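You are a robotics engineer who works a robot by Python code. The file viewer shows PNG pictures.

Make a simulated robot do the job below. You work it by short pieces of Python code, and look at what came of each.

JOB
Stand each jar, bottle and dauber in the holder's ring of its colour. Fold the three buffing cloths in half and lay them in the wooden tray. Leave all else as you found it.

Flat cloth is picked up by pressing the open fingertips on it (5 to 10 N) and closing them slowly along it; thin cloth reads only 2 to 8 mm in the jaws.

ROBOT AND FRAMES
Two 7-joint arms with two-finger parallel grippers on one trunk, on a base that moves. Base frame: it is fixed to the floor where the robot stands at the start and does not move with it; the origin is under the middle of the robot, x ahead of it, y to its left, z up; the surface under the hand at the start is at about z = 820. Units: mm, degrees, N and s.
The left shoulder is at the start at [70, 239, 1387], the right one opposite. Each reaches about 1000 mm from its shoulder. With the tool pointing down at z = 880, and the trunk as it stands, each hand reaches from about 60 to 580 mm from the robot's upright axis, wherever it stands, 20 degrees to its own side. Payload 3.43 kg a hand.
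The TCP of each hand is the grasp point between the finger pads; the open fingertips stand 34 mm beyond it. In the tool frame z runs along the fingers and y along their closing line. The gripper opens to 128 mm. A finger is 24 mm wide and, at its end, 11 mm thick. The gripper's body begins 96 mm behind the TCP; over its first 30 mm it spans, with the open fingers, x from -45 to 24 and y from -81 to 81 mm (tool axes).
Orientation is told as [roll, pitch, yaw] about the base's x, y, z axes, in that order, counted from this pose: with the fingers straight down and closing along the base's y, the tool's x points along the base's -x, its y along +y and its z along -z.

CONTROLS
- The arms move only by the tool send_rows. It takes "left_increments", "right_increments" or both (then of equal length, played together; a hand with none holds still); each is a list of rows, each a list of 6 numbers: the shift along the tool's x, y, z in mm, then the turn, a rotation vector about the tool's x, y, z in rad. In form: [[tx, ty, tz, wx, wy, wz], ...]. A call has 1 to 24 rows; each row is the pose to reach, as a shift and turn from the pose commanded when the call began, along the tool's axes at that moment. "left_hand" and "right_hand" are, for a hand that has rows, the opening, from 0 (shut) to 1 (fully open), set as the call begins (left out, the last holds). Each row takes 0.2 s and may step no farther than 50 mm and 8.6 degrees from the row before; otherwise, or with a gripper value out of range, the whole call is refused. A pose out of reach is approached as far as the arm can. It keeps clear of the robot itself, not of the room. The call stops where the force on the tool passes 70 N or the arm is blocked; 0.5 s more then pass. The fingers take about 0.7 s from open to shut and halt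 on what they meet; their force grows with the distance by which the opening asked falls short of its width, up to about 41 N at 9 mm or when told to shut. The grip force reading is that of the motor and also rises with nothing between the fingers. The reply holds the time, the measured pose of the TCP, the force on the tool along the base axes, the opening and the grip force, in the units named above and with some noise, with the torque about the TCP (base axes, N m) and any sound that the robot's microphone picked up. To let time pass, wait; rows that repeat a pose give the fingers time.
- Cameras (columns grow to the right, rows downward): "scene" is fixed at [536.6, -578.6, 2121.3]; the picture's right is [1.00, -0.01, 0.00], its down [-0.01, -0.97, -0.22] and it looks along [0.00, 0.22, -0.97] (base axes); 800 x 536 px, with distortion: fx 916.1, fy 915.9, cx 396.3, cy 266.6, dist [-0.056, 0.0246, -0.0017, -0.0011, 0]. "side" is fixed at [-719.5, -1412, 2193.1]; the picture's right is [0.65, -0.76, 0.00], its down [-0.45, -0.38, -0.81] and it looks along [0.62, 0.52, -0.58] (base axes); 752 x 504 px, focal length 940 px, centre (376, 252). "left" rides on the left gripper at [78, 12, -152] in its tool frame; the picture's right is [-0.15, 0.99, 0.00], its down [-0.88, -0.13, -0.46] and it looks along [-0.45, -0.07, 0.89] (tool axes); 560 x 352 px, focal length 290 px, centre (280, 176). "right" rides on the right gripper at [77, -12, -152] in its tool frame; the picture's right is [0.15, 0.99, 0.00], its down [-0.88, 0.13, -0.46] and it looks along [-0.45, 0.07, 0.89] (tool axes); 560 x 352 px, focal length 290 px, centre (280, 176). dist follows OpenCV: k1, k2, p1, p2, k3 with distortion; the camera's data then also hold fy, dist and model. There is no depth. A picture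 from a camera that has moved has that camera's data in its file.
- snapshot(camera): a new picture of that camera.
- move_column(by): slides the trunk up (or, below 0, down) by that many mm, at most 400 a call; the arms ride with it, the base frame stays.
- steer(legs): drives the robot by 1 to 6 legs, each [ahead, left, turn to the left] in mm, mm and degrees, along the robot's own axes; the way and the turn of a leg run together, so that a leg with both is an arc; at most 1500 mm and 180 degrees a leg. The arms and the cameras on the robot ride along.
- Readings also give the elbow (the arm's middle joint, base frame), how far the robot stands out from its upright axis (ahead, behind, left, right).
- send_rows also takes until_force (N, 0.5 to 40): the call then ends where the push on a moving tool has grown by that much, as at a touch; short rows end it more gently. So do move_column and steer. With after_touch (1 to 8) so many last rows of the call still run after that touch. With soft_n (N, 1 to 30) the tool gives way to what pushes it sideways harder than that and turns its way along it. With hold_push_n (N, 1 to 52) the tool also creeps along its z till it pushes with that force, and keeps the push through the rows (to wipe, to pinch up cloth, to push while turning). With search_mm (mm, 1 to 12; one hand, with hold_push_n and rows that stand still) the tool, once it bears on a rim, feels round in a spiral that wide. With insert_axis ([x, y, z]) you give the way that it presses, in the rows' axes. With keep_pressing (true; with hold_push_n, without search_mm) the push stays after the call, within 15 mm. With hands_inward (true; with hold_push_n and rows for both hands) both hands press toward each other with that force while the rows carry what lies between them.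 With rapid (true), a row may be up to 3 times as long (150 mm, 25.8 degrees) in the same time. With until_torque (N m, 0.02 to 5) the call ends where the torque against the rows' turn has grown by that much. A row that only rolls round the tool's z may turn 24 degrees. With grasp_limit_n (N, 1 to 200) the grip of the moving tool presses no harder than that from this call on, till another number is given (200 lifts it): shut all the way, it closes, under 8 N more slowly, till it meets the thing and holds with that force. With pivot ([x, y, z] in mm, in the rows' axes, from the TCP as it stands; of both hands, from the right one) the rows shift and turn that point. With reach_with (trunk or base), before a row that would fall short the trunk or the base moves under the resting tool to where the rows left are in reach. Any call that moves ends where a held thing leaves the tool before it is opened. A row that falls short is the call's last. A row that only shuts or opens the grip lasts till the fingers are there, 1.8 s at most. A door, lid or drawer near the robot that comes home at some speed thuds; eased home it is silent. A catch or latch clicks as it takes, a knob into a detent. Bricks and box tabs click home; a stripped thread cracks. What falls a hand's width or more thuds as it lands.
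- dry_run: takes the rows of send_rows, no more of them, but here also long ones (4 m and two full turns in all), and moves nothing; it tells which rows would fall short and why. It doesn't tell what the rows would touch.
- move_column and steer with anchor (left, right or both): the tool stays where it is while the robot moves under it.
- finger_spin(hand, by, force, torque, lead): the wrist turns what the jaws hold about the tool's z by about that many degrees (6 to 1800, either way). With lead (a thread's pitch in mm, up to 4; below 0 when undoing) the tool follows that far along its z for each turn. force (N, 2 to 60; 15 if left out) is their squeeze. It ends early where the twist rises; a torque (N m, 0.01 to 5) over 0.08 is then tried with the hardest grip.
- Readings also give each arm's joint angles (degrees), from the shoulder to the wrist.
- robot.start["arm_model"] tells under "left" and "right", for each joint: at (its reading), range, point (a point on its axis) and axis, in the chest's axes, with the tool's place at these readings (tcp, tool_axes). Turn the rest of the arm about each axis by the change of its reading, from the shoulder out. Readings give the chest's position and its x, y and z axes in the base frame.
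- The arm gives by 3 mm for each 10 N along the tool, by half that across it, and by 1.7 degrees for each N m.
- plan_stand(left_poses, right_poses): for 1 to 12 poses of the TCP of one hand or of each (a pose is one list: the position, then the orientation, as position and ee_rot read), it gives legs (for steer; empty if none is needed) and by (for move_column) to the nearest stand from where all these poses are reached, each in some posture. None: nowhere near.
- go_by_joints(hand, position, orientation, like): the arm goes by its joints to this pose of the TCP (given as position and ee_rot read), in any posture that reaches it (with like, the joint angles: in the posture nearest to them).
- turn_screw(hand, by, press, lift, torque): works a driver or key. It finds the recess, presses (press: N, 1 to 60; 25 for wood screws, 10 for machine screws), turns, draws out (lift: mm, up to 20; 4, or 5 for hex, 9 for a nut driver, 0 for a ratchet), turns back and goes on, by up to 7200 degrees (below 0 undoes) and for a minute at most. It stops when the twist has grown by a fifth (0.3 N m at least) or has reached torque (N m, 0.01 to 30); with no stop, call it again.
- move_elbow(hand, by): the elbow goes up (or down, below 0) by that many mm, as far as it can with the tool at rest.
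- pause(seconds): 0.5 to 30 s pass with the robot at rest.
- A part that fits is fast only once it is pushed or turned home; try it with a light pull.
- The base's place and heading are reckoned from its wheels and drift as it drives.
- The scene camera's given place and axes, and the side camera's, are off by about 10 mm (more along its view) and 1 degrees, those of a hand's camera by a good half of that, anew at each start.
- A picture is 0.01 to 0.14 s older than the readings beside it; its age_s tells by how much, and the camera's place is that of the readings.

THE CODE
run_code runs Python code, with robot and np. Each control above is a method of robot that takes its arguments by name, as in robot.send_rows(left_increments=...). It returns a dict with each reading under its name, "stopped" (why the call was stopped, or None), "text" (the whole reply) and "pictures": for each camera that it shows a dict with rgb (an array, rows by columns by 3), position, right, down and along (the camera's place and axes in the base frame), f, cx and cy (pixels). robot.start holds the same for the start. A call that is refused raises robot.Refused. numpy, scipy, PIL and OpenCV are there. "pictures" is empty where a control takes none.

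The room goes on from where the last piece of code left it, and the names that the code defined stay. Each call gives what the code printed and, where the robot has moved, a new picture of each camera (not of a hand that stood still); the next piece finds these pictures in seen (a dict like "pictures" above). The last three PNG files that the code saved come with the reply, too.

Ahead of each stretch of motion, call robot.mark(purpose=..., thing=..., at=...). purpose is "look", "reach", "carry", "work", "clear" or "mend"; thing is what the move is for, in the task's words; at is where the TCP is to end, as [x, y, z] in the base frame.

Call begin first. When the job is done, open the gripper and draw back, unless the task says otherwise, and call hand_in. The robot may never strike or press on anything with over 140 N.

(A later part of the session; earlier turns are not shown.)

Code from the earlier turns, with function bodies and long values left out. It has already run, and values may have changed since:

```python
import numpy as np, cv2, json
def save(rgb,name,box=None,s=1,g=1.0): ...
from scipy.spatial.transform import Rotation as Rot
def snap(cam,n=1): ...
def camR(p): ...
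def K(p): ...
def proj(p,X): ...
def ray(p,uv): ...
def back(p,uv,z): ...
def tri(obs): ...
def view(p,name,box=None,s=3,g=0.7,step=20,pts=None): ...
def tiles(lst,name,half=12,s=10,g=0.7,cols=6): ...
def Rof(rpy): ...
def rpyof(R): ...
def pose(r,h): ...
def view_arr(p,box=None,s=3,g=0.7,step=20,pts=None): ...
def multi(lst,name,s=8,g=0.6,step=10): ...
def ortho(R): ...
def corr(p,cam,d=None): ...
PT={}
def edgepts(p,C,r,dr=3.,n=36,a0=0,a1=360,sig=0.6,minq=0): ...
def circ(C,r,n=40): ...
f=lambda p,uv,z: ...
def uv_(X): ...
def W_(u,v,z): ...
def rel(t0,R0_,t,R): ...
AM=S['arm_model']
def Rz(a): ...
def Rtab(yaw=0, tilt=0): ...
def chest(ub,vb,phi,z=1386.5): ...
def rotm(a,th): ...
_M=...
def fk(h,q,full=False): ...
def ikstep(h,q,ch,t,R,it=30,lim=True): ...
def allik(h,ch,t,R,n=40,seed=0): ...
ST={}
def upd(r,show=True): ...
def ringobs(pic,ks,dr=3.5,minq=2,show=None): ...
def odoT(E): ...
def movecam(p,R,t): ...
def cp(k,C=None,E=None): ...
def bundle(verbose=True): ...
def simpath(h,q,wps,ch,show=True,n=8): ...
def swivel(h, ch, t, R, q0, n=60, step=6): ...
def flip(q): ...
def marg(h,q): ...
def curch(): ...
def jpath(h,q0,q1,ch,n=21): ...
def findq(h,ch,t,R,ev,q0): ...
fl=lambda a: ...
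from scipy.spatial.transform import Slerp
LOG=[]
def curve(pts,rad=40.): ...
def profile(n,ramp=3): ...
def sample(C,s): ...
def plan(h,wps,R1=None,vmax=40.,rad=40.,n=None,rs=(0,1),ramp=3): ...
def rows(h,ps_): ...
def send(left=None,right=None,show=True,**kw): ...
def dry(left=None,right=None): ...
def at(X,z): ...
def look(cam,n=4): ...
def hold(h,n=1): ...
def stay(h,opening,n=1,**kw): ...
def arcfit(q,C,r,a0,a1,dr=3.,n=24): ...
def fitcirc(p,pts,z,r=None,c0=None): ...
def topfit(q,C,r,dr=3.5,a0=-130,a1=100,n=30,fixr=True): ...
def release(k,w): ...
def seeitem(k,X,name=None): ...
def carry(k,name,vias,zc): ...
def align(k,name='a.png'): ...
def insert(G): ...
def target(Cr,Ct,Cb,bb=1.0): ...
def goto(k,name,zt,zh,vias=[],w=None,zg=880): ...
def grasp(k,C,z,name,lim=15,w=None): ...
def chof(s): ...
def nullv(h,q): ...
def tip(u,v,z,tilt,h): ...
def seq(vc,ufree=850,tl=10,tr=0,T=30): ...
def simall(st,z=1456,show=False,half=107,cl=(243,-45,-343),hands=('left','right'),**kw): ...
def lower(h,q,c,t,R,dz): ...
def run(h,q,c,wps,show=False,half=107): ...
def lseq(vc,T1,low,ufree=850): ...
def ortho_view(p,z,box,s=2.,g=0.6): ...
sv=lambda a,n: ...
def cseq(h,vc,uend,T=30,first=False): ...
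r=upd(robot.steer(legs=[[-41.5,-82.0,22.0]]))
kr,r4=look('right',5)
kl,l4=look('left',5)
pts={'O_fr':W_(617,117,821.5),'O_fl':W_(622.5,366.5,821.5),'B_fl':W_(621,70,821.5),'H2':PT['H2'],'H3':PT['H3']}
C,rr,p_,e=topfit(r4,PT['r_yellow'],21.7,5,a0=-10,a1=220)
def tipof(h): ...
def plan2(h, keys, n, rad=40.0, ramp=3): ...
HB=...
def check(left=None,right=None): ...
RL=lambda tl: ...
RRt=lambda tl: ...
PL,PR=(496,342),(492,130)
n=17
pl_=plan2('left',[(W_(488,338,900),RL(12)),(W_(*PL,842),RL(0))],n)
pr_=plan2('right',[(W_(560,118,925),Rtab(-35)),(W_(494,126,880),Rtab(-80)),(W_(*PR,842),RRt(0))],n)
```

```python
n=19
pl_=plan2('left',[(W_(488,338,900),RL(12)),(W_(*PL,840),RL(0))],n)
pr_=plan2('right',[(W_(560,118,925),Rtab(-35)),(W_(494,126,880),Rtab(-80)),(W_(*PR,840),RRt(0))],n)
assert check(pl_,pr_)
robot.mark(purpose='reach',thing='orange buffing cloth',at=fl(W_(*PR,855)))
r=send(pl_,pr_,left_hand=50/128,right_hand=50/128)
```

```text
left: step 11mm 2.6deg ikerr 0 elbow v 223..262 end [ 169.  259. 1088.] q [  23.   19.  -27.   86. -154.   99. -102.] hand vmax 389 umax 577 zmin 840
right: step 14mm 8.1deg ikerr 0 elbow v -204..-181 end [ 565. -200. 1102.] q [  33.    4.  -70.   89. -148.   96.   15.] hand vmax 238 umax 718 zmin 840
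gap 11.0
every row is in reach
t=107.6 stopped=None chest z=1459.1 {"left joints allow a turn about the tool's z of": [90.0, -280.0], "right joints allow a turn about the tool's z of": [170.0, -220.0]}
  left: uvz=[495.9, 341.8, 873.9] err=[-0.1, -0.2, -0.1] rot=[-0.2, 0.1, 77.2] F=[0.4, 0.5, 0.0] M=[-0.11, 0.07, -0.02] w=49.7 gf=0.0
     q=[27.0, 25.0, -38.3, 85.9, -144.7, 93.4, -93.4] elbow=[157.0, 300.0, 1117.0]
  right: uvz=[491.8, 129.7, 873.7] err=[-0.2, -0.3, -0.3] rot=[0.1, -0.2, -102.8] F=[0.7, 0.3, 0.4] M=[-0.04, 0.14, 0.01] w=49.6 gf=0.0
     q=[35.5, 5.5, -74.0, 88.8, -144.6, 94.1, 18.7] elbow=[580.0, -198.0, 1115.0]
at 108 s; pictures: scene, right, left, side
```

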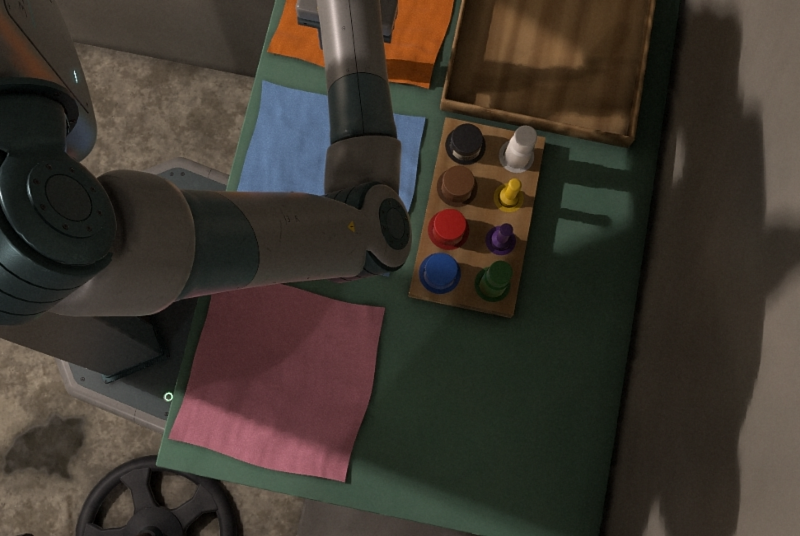

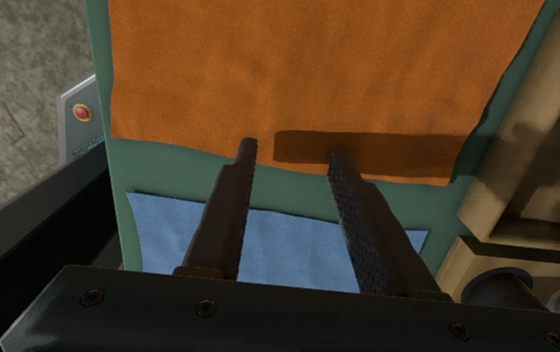

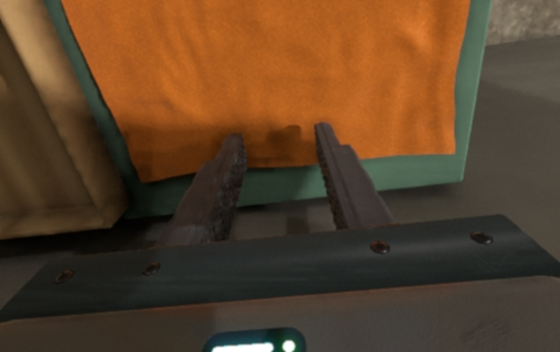

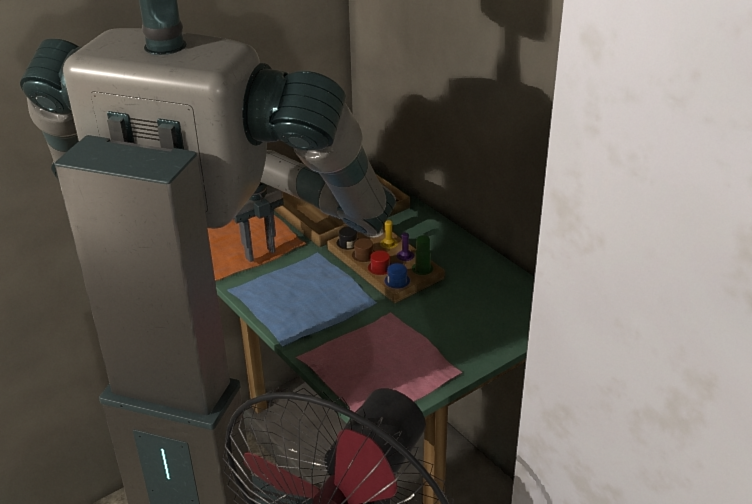

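```python
for h in _M: _M[h]=_M[h][:5]+(np.array(AM[h]['range'])+np.array([1.,-1]),)
PAR=[20.,0.3,1.]
def ikrow(h,q,c,t,R,par=None,sub=2):
    m,k,pw=par or PAR; rg=np.array(AM[h]['range'])
    q,e,pts=ikstep(h,q,c,t,R)
    for s in range(sub):
        lo=np.clip(rg[:,0]+m-q,0,None); hi=np.clip(q-(rg[:,1]-m),0,None); g=(lo**pw-hi**pw)*10**(1-pw)
        if np.abs(g).max()<1e-3: break
        nv=nullv(h,q); q,e,pts=ikstep(h,q+nv*np.clip(k*(nv@g),-8,8),c,t,R,6)
    return q,e,pts
def evalpar(par,show=False):
    r=[]
    for b,l,rr_,a in LOG:
        for h,p in(('left',l),('right',rr_)):
            if p is None or len(p)<8 or a['stopped']: continue
            q=np.array(b[h+'_joint angles']); c=chof(b)
            for t,R in p+[pose(a,h)]*2: q,e,pts=ikrow(h,q,c,t,R,par)
            qa=np.array(a[h+'_joint angles']); r.append((qa-q)@nullv(h,qa))
    return np.array(r)
for par in [(20,.1,1),(20,.3,1),(20,.8,1),(23,.1,1),(23,.3,1),(26,.1,1),(26,.1,2),(30,.05,2),(35,.02,2)]:
    r_=evalpar(list(par)); print(par,np.sqrt(np.mean(r_**2)).round(2),r_[[0,1,3,5,-3,-2,-1]].round(1))
kr,r5=look('right',4); kl,l5=look('left',4)
sv(np.vstack([ortho_view(l5,821.5,(330,680,280,420),3.,0.6),ortho_view(r5,821.5,(330,680,50,210),3.,0.6)]),'a.png')
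```

```text
(20, 0.1, 1) 4.69 [13.8  1.7  0.6  0.7  1.6  9.4  9.8]
(20, 0.3, 1) 2.75 [ 4.9 -3.6 -4.4 -3.3 -2.   2.7  3.1]
(20, 0.8, 1) 5.01 [-2.6 -9.5 -9.2 -7.2 -5.7 -0.7 -0.6]
(23, 0.1, 1) 3.64 [11.8 -0.3 -1.6 -1.6 -0.4  4.6  5.6]
(23, 0.3, 1) 5.41 [ 0.3 -8.1 -9.3 -8.2 -6.  -4.4 -3.8]
(26, 0.1, 1) 3.89 [ 9.7 -2.4 -4.  -4.2 -2.9 -0.3  1. ]
(26, 0.1, 2) 2.95 [ 6.4 -2.6 -3.7 -3.3 -1.9  1.6  2.8]
(30, 0.05, 2) 3.51 [ 8.1 -2.4 -3.8 -3.8 -2.7  0.6  1.8]
(35, 0.02, 2) 3.95 [11.9 -0.6 -2.2 -2.5 -1.8  3.5  3.6]
at 108 s; pictures: a.png
```

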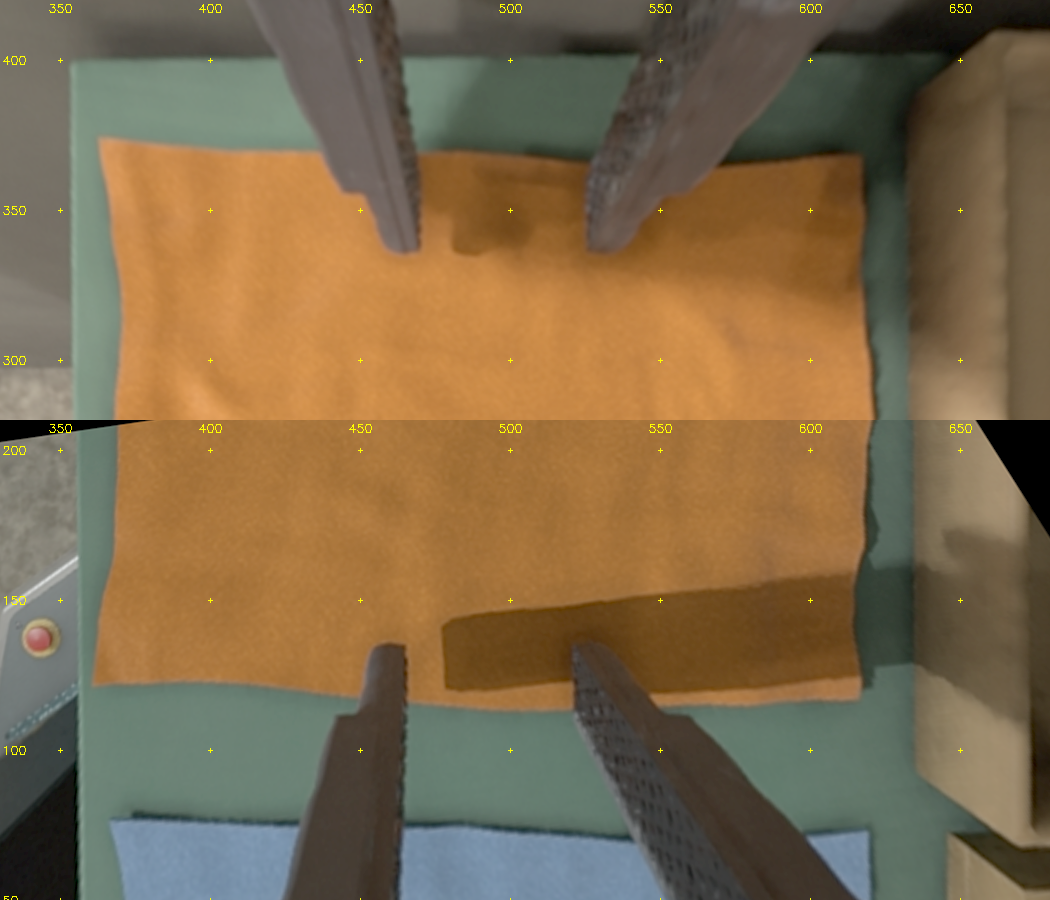

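```python
PAR[:]=[20,.35,1]
def check(left=None,right=None,st=None,dodry=True):
    st=st or ST; c=chof(st); B={}; out={}
    for h,p in(('left',left),('right',right)):
        if p is None: continue
        q=np.array(st[h+'_joint angles']); E=[];er=0; B[h]=[]
        tp,Rp_=pose(st,h); stp=0;sa=0
        for t,R in p+p[-1:]*2:
            q,e,pts=ikrow(h,q,c,t,R); E.append(uv_(pts[3])); er=max(er,e); B[h].append(t+HB@R.T)
            stp=max(stp,np.linalg.norm(t-tp)); sa=max(sa,np.degrees(Rot.from_matrix(Rp_.T@R).magnitude())); tp,Rp_=t,R
        E=np.array(E); b=uv_(np.concatenate(B[h])); out[h]=dict(q=q,ev=E[:,1].max(),err=er,step=stp,ang=sa)
        print(f"{h}: step {stp:.0f}mm {sa:.1f}deg ikerr {er:.0f} elbow v {E[:,1].min():.0f}..{E[:,1].max():.0f} end {E[-1].round(0)} q {q.round(0)} hand vmax {b[:,1].max():.0f} umax {b[:,0].max():.0f} zmin {b[:,2].min():.0f}")
    if len(B)==2: print('gap',min(np.linalg.norm(a[:,None]-b[None],axis=2).min() for a,b in zip(B['left'],B['right'])).round(0))
    CH.clear(); CH.update(out)
    if not dodry: return True
    d=dry(left,right); print(d); return d.startswith('every')
CH={}
PL,PR=(493.5,342),(490,130)
n=3
pl_=plan2('left',[(W_(*PL,828),RL(0))],n,ramp=1); pr_=plan2('right',[(W_(*PR,828),RRt(0))],n,ramp=1)
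# preview of the carry that follows
for T1 in (18,26,32):
    keys=lambda P,RF:[(W_(*P,823),RF(0)),(W_(P[0]+4,P[1],880),RF(T1*.5)),(W_(P[0]+50,P[1],975),RF(T1)),(W_(700,P[1],980),RF(35)),(W_(800,P[1],975),RF(35))]
    check(plan2('left',keys(PL,RL),20),plan2('right',keys(PR,RRt),20),dodry=False)
robot.mark(purpose='reach',thing='orange buffing cloth',at=fl(W_(*PR,856)))
r=send(pl_+pl_[-1:]*5,pr_+pr_[-1:]*5,hold_push_n=7); print(r['text'][:200])
```

```text
left: step 24mm 4.0deg ikerr 0 elbow v 275..324 end [ 315.  276. 1168.] q [  44.    9.  -35.   66. -145.   65.  -99.] hand vmax 389 umax 833 zmin 835
right: step 24mm 4.0deg ikerr 0 elbow v -196..-152 end [ 732. -182. 1294.] q [  68.   16.  -98.   87. -144.   89.   26.] hand vmax 230 umax 833 zmin 835
gap 12.0
left: step 24mm 5.8deg ikerr 0 elbow v 275..319 end [ 315.  276. 1168.] q [  44.    9.  -35.   66. -145.   65.  -99.] hand vmax 389 umax 833 zmin 835
right: step 24mm 5.8deg ikerr 0 elbow v -196..-131 end [ 735. -177. 1306.] q [  70.   15. -101.   87. -142.   88.   27.] hand vmax 230 umax 833 zmin 835
gap 12.0
left: step 24mm 7.1deg ikerr 0 elbow v 275..315 end [ 315.  276. 1168.] q [  44.    9.  -35.   66. -145.   65.  -99.] hand vmax 389 umax 833 zmin 835
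right: step 24mm 7.2deg ikerr 0 elbow v -196..-113 end [ 737. -172. 1317.] q [  72.   15. -104.   87. -140.   86.   29.] hand vmax 230 umax 833 zmin 835
gap 12.0
t=109.5 stopped=None chest z=1459.0 {'left_mean force': [0.08, 0.02, 7.4], 'right_mean force': [1.35, -0.82, 7.76], "left joints allow a turn about the tool's z of": [90.0, -280.0], "right joints allow a turn about the tool's z of": [170.0, -220.0]}
  left: uvz=[494.5, 340.6, 855.3] err=[1.0, -1.4, -6.7] rot=[0.0, -0.4, 77.1] F=[0.2, 0.0, 6.6] M=[0.0, 0.18, -0.03] w=49.7 gf=0.1
     q=[26.7, 24.5, -39.5, 83.3, -145.6, 90.8, -93.8] elbow=[158.0, 297.0, 1115.0]
  right: uvz=[490.9, 130.1, 856.0] err=[0.9, 0.1, -6.0] rot=[0.1, 0.2, -102.8] F=[1.3, -1.1, 6.6] M=[-0.09, 0.07, 0.01] w=49.6 gf=0.1
     q=[34.8, 5.2, -74.7, 86.2, -145.4, 91.2, 17.9] elbow=[575.0, -199.0, 1112.0]
t: 109.5
left_position: [557.9, 222.1, 855.3]
left_ee_rot: [0.0, -0.4, 77.1]
left_force: [0.2, 0.0, 6.6]
left_mean force: [0.08, 0.02, 7.4]
left_moment: [0.0, 0.18, -0.03]
left_grip_width: 49.7
left_g
at 109 s; pictures: scene, right, left, side
```

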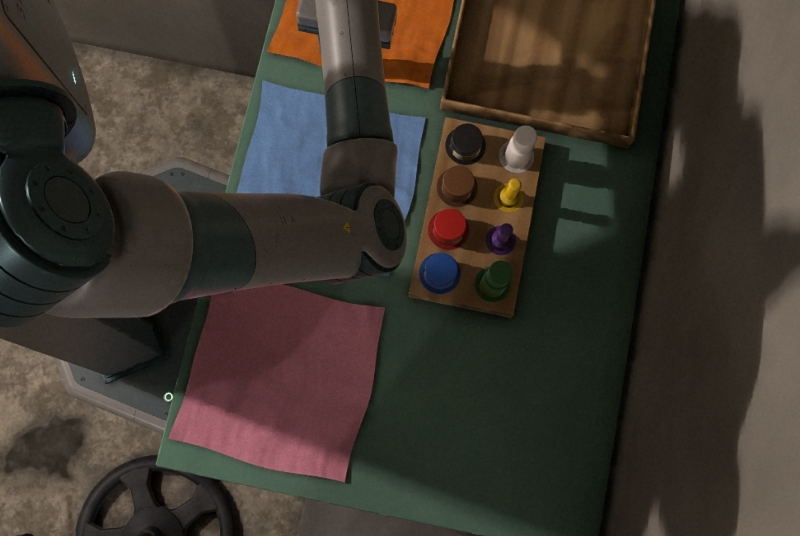

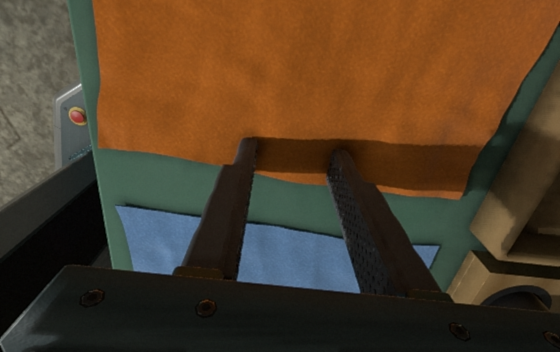

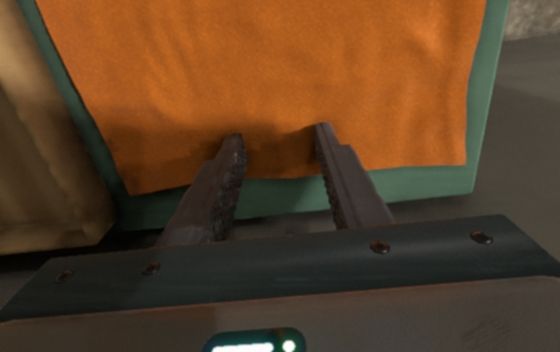

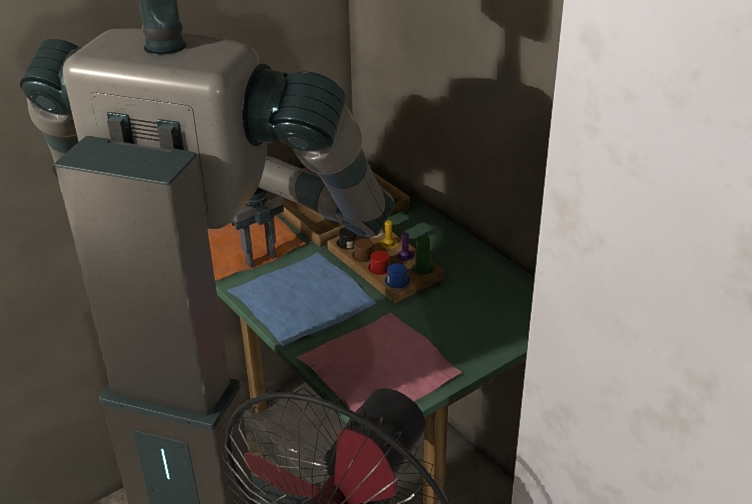

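```python
def both(nrows,lo=None,ro=None,**kw):
    a={} if lo is None else dict(left_hand=lo,right_hand=ro if ro is not None else lo)
    r=robot.send_rows(left_increments=[[0.]*6]*nrows,right_increments=[[0.]*6]*nrows,**a,**kw); upd(r,False)
    print(f"t={r['t']} stopped={r['stopped']}")
    for h in('left','right'): print(f"  {h}: uvz={uv_(r[h+'_position']).round(1).tolist()} rot={r[h+'_ee_rot']} F={r[h+'_force']} M={r[h+'_moment']} w={r[h+'_grip_width']} gf={r[h+'_grip_force']} elbow={uv_(r[h+'_elbow']).round(0).tolist()}")
    return r
robot.mark(purpose='work',thing='orange buffing cloth (pinch up its middle line to fold it)',at=fl(W_(*PR,856)))
r=both(10,0.0,hold_push_n=8,grasp_limit_n=20)
```

```text
t=113.7 stopped=None
  left: uvz=[496.3, 340.6, 855.3] rot=[-0.2, -0.4, 77.0] F=[2.9, 0.4, 8.7] M=[-0.05, -0.04, -0.04] w=2.4 gf=21.2 elbow=[158.0, 297.0, 1116.0]
  right: uvz=[491.7, 130.7, 855.9] rot=[0.2, 0.3, -102.7] F=[3.2, -0.2, 8.5] M=[-0.16, 0.07, 0.01] w=2.5 gf=20.9 elbow=[576.0, -199.0, 1112.0]
at 114 s; pictures: scene, right, left, side
```

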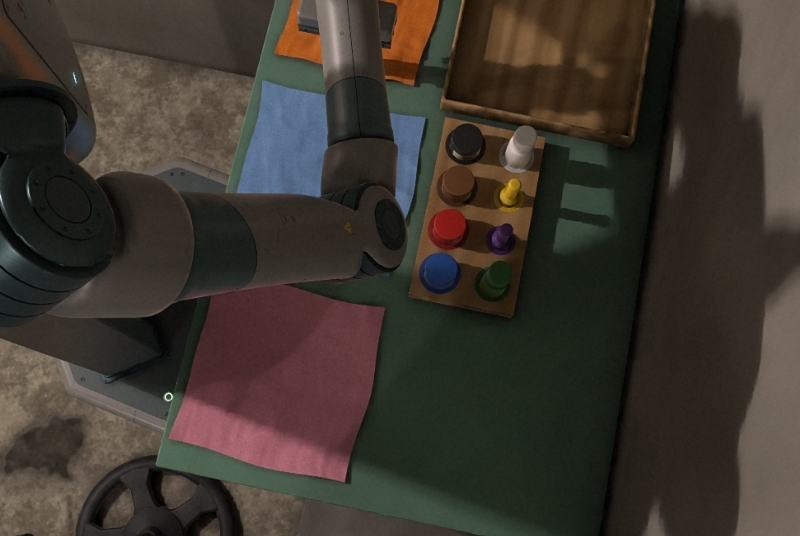

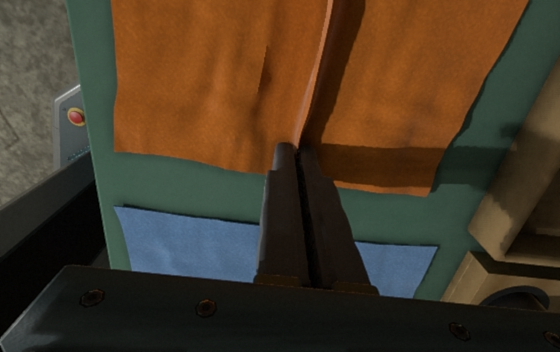

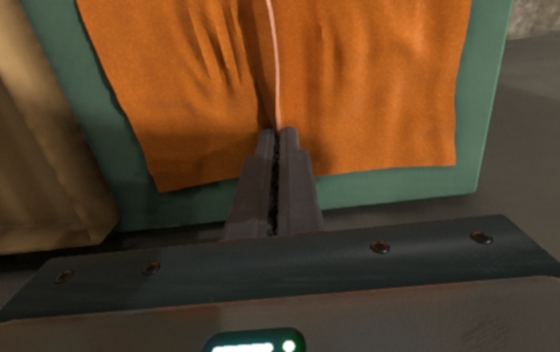

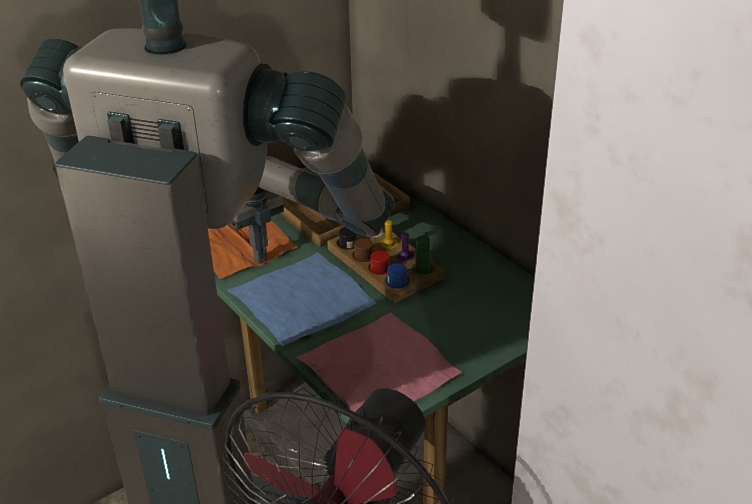

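```python
kr,r5=look('right',4); kl,l5=look('left',4)
sv(np.vstack([ortho_view(l5,821.5,(330,680,240,400),3.,0.6),ortho_view(r5,821.5,(330,680,80,240),3.,0.6)]),'a.png')
```

```text
at 114 s; pictures: a.png
```

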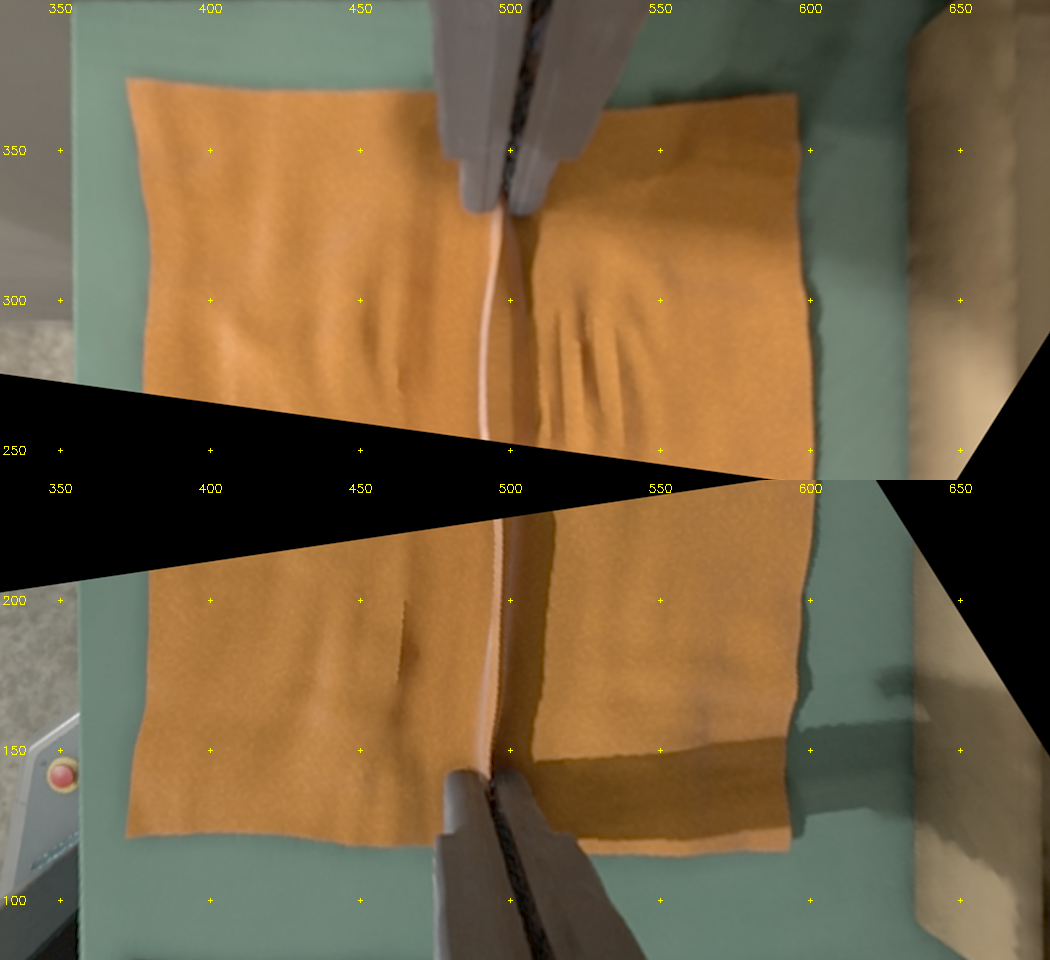

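```python
vL,vR=340.6,130.7
n=12
kl_=[(W_(496,vL,865),RL(8)),(W_(508,vL,930),RL(20)),(W_(560,vL,990),RL(27))]
kr_=[(W_(492,vR,865),RRt(6)),(W_(506,vR,930),RRt(14)),(W_(559,vR,990),RRt(20))]
pl_=plan2('left',kl_,n); pr_=plan2('right',kr_,n)
assert check(pl_,pr_) and CH['left']['ev']<332
robot.mark(purpose='work',thing='orange buffing cloth (lift by its middle line, folding it in half)',at=fl(pr_[-1][0]))
r=send(pl_,pr_)
kd,d=look('side',3); view(d,'a.png',(190,120,420,300),6,0.6,0)
```

```text
left: step 20mm 3.7deg ikerr 0 elbow v 300..325 end [ 116.  325. 1127.] q [  25.   31.  -29.  108. -139.   85.  -89.] hand vmax 388 umax 596 zmin 825
right: step 20mm 2.6deg ikerr 0 elbow v -196..-128 end [ 683. -128. 1259.] q [  63.    6.  -94.  104. -133.  104.   43.] hand vmax 231 umax 597 zmin 825
gap 10.0
every row is in reach
t=116.7 stopped=None chest z=1458.3 {"left joints allow a turn about the tool's z of": [160.0, -290.0], "right joints allow a turn about the tool's z of": [140.0, -240.0]}
  left: uvz=[543.5, 341.6, 1016.6] err=[-1.0, 1.0, -3.7] rot=[-26.5, 0.3, 77.2] F=[-0.7, -1.2, -0.1] M=[0.04, -0.06, -0.04] w=2.4 gf=21.0
     q=[24.3, 31.0, -28.9, 108.2, -139.3, 85.1, -88.9] elbow=[113.0, 323.0, 1128.0]
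  right: uvz=[546.5, 130.2, 1018.5] err=[-0.8, -0.5, -3.4] rot=[19.5, -0.2, -103.1] F=[-0.6, 0.2, 0.2] M=[0.19, -0.1, 0.04] w=2.5 gf=20.6
     q=[67.6, 5.6, -100.2, 104.7, -128.0, 99.0, 47.7] elbow=[692.0, -118.0, 1290.0]
at 117 s; pictures: scene, right, left, side, a.png
```

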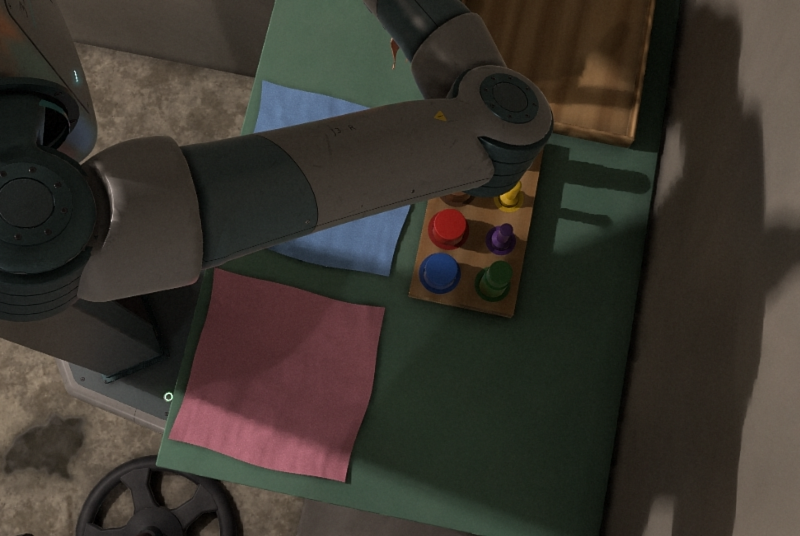

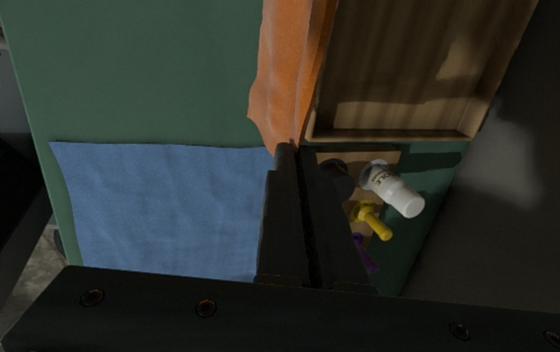

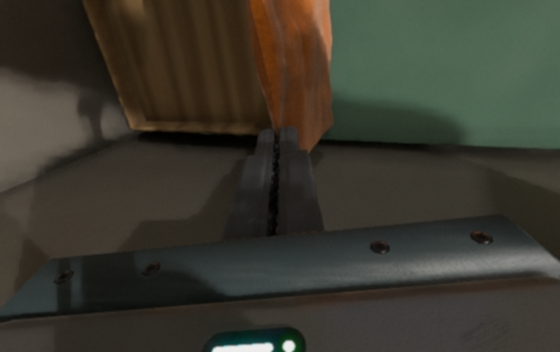

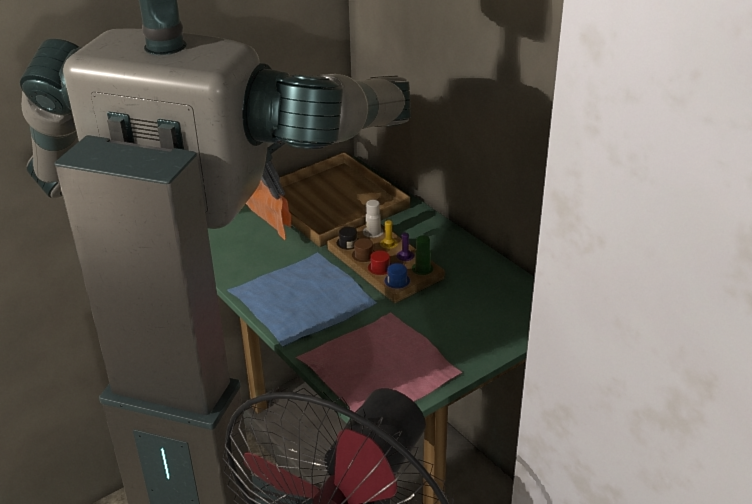

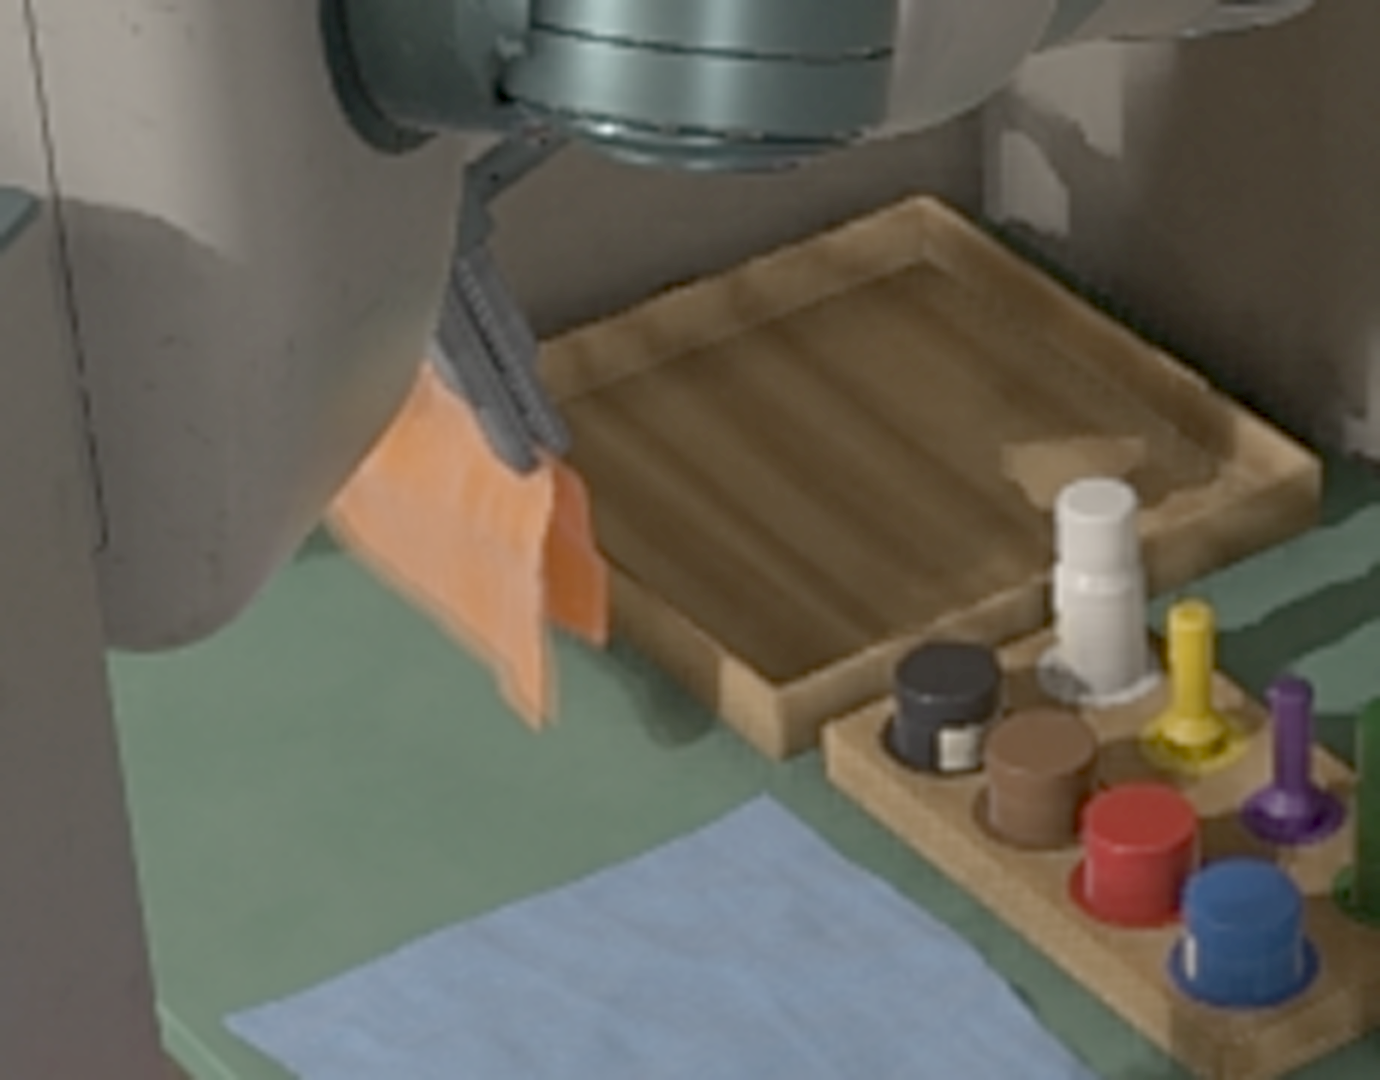

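```python
n=15
pl_=plan2('left',[(W_(700,vL,992),RL(34)),(W_(886,vL,972),RL(42))],n,ramp=4); pr_=plan2('right',[(W_(700,vR,992),RRt(30)),(W_(886,vR,972),RRt(38))],n,ramp=4)
assert check(pl_,pr_) and CH['left']['ev']<332
robot.mark(purpose='carry',thing='folded orange cloth to the wooden tray',at=fl(W_(731,vR,869)))
r=send(pl_,pr_)
kd,d=look('side',3); view(d,'a.png',(240,110,440,270),7,0.6,0)
```

```text
left: step 29mm 1.6deg ikerr 0 elbow v 245..325 end [ 383.  245. 1209.] q [  51.    1.  -34.   43. -142.   48. -109.] hand vmax 389 umax 916 zmin 945
right: step 29mm 2.2deg ikerr 0 elbow v -172..-115 end [ 744. -171. 1335.] q [  75.   15. -109.   76. -138.   76.   24.] hand vmax 231 umax 918 zmin 947
gap 11.0
every row is in reach
t=122.6 stopped=None chest z=1458.3 {"left joints allow a turn about the tool's z of": [70.0, -290.0], "right joints allow a turn about the tool's z of": [170.0, -210.0]}
  left: uvz=[863.6, 341.0, 997.3] err=[0.3, 0.4, 0.0] rot=[-42.1, -0.3, 77.2] F=[-0.6, -0.3, -0.3] M=[0.06, -0.1, -0.01] w=2.4 gf=21.4
     q=[50.9, 1.1, -34.2, 44.2, -142.0, 48.4, -107.9] elbow=[377.0, 245.0, 1209.0]
  right: uvz=[864.8, 131.2, 1000.4] err=[-0.3, 0.5, 1.6] rot=[38.3, 0.2, -102.7] F=[-1.6, -2.0, 0.0] M=[0.32, -0.2, 0.21] w=2.5 gf=20.6
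     q=[73.6, 16.0, -106.8, 77.0, -140.4, 77.9, 23.8] elbow=[742.0, -178.0, 1331.0]
at 123 s; pictures: scene, right, left, side, a.png
```

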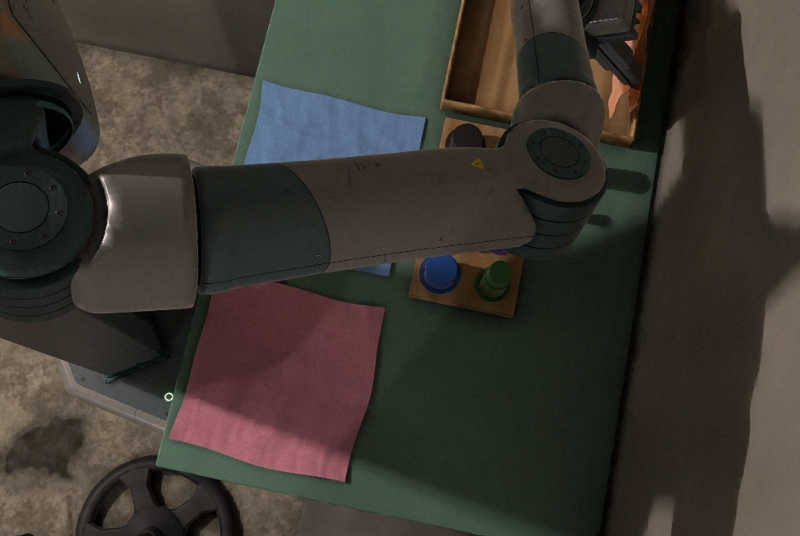

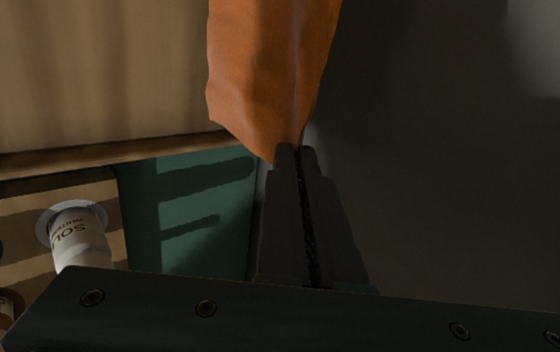

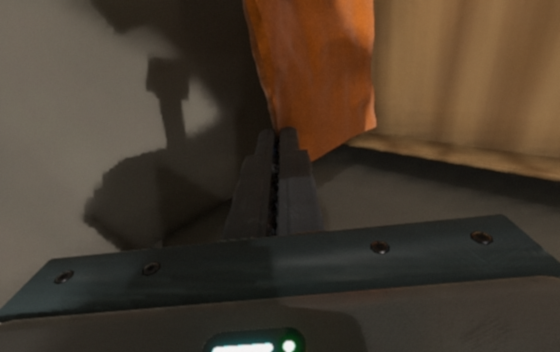

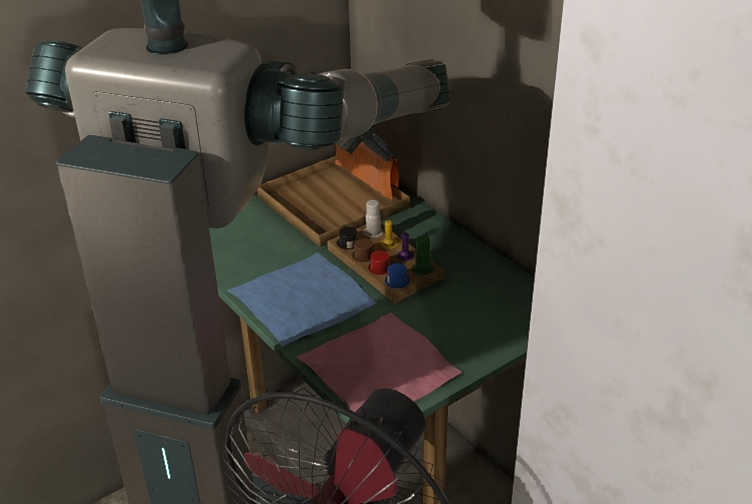

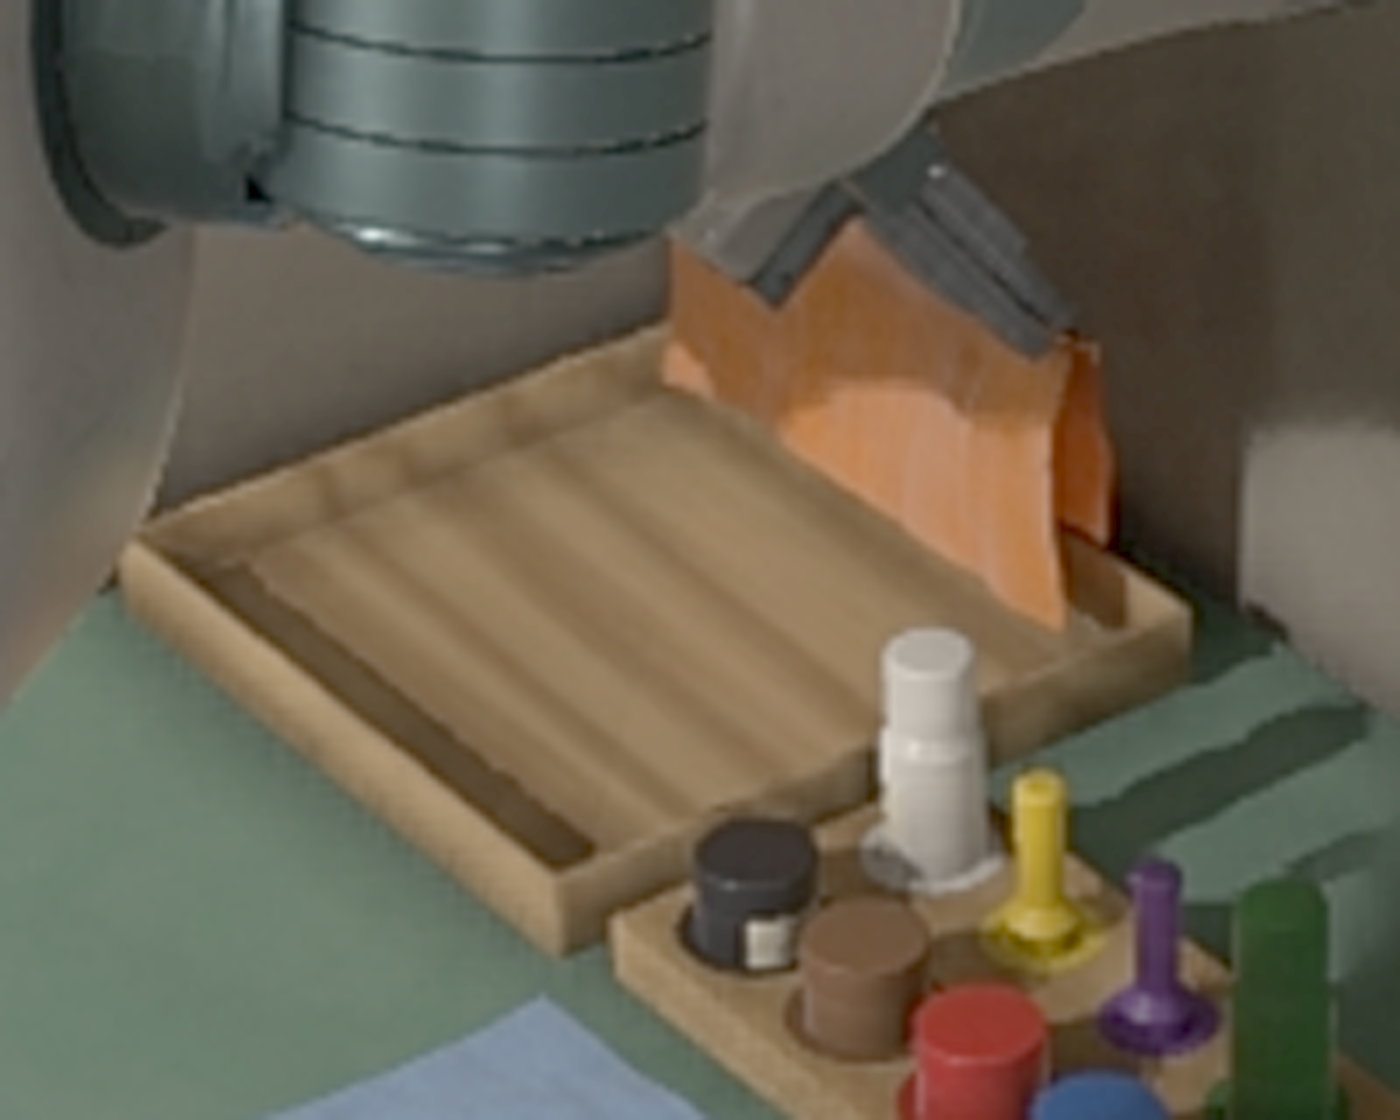

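```python
n=14
def laykeys(v,RF,ue,zf,T0,T1=35):
    return [(W_(ue+119,v,zf+112),RF(T0)),(W_(ue+20,v,zf+24),RF(T1)),(W_(ue,v,zf+16),RF(T1))]
pl_=plan2('left',laykeys(vL,RL,752,825,41),n,rad=20,ramp=2); pr_=plan2('right',laykeys(vR,RRt,752,825,38),n,rad=20,ramp=2)
assert check(pl_,pr_) and CH['left']['ev']<332
r=send(pl_,pr_)
kd,d=look('side',3); view(d,'a.png',(240,110,440,270),7,0.6,0)
```

```text
left: step 15mm 0.7deg ikerr 0 elbow v 244..253 end [ 276.  253. 1125.] q [  36.   10.  -35.   58. -144.   50. -106.] hand vmax 388 umax 914 zmin 818
right: step 16mm 0.4deg ikerr 0 elbow v -175..-140 end [ 686. -140. 1245.] q [  62.    7. -113.   74. -145.   78.   37.] hand vmax 231 umax 916 zmin 818
gap 10.0
every row is in reach
t=127.5 stopped=None chest z=1458.7 {"left joints allow a turn about the tool's z of": [180.0, -300.0], "right joints allow a turn about the tool's z of": [150.0, -220.0]}
  left: uvz=[732.2, 340.3, 869.2] err=[-0.3, -0.3, 0.3] rot=[-35.0, 0.4, 77.2] F=[-0.7, -0.6, -0.5] M=[0.12, -0.17, 0.04] w=2.4 gf=21.3
     q=[35.2, 9.6, -34.2, 57.5, -143.9, 50.5, -107.1] elbow=[272.0, 249.0, 1127.0]
  right: uvz=[732.3, 131.0, 868.8] err=[-0.2, 0.3, -0.1] rot=[35.1, -0.1, -102.7] F=[-1.4, -1.8, 0.2] M=[0.32, -0.18, 0.18] w=2.5 gf=21.3
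     q=[60.5, 7.8, -109.9, 73.8, -147.6, 78.9, 34.8] elbow=[680.0, -148.0, 1238.0]
at 128 s; pictures: scene, right, left, side, a.png
```

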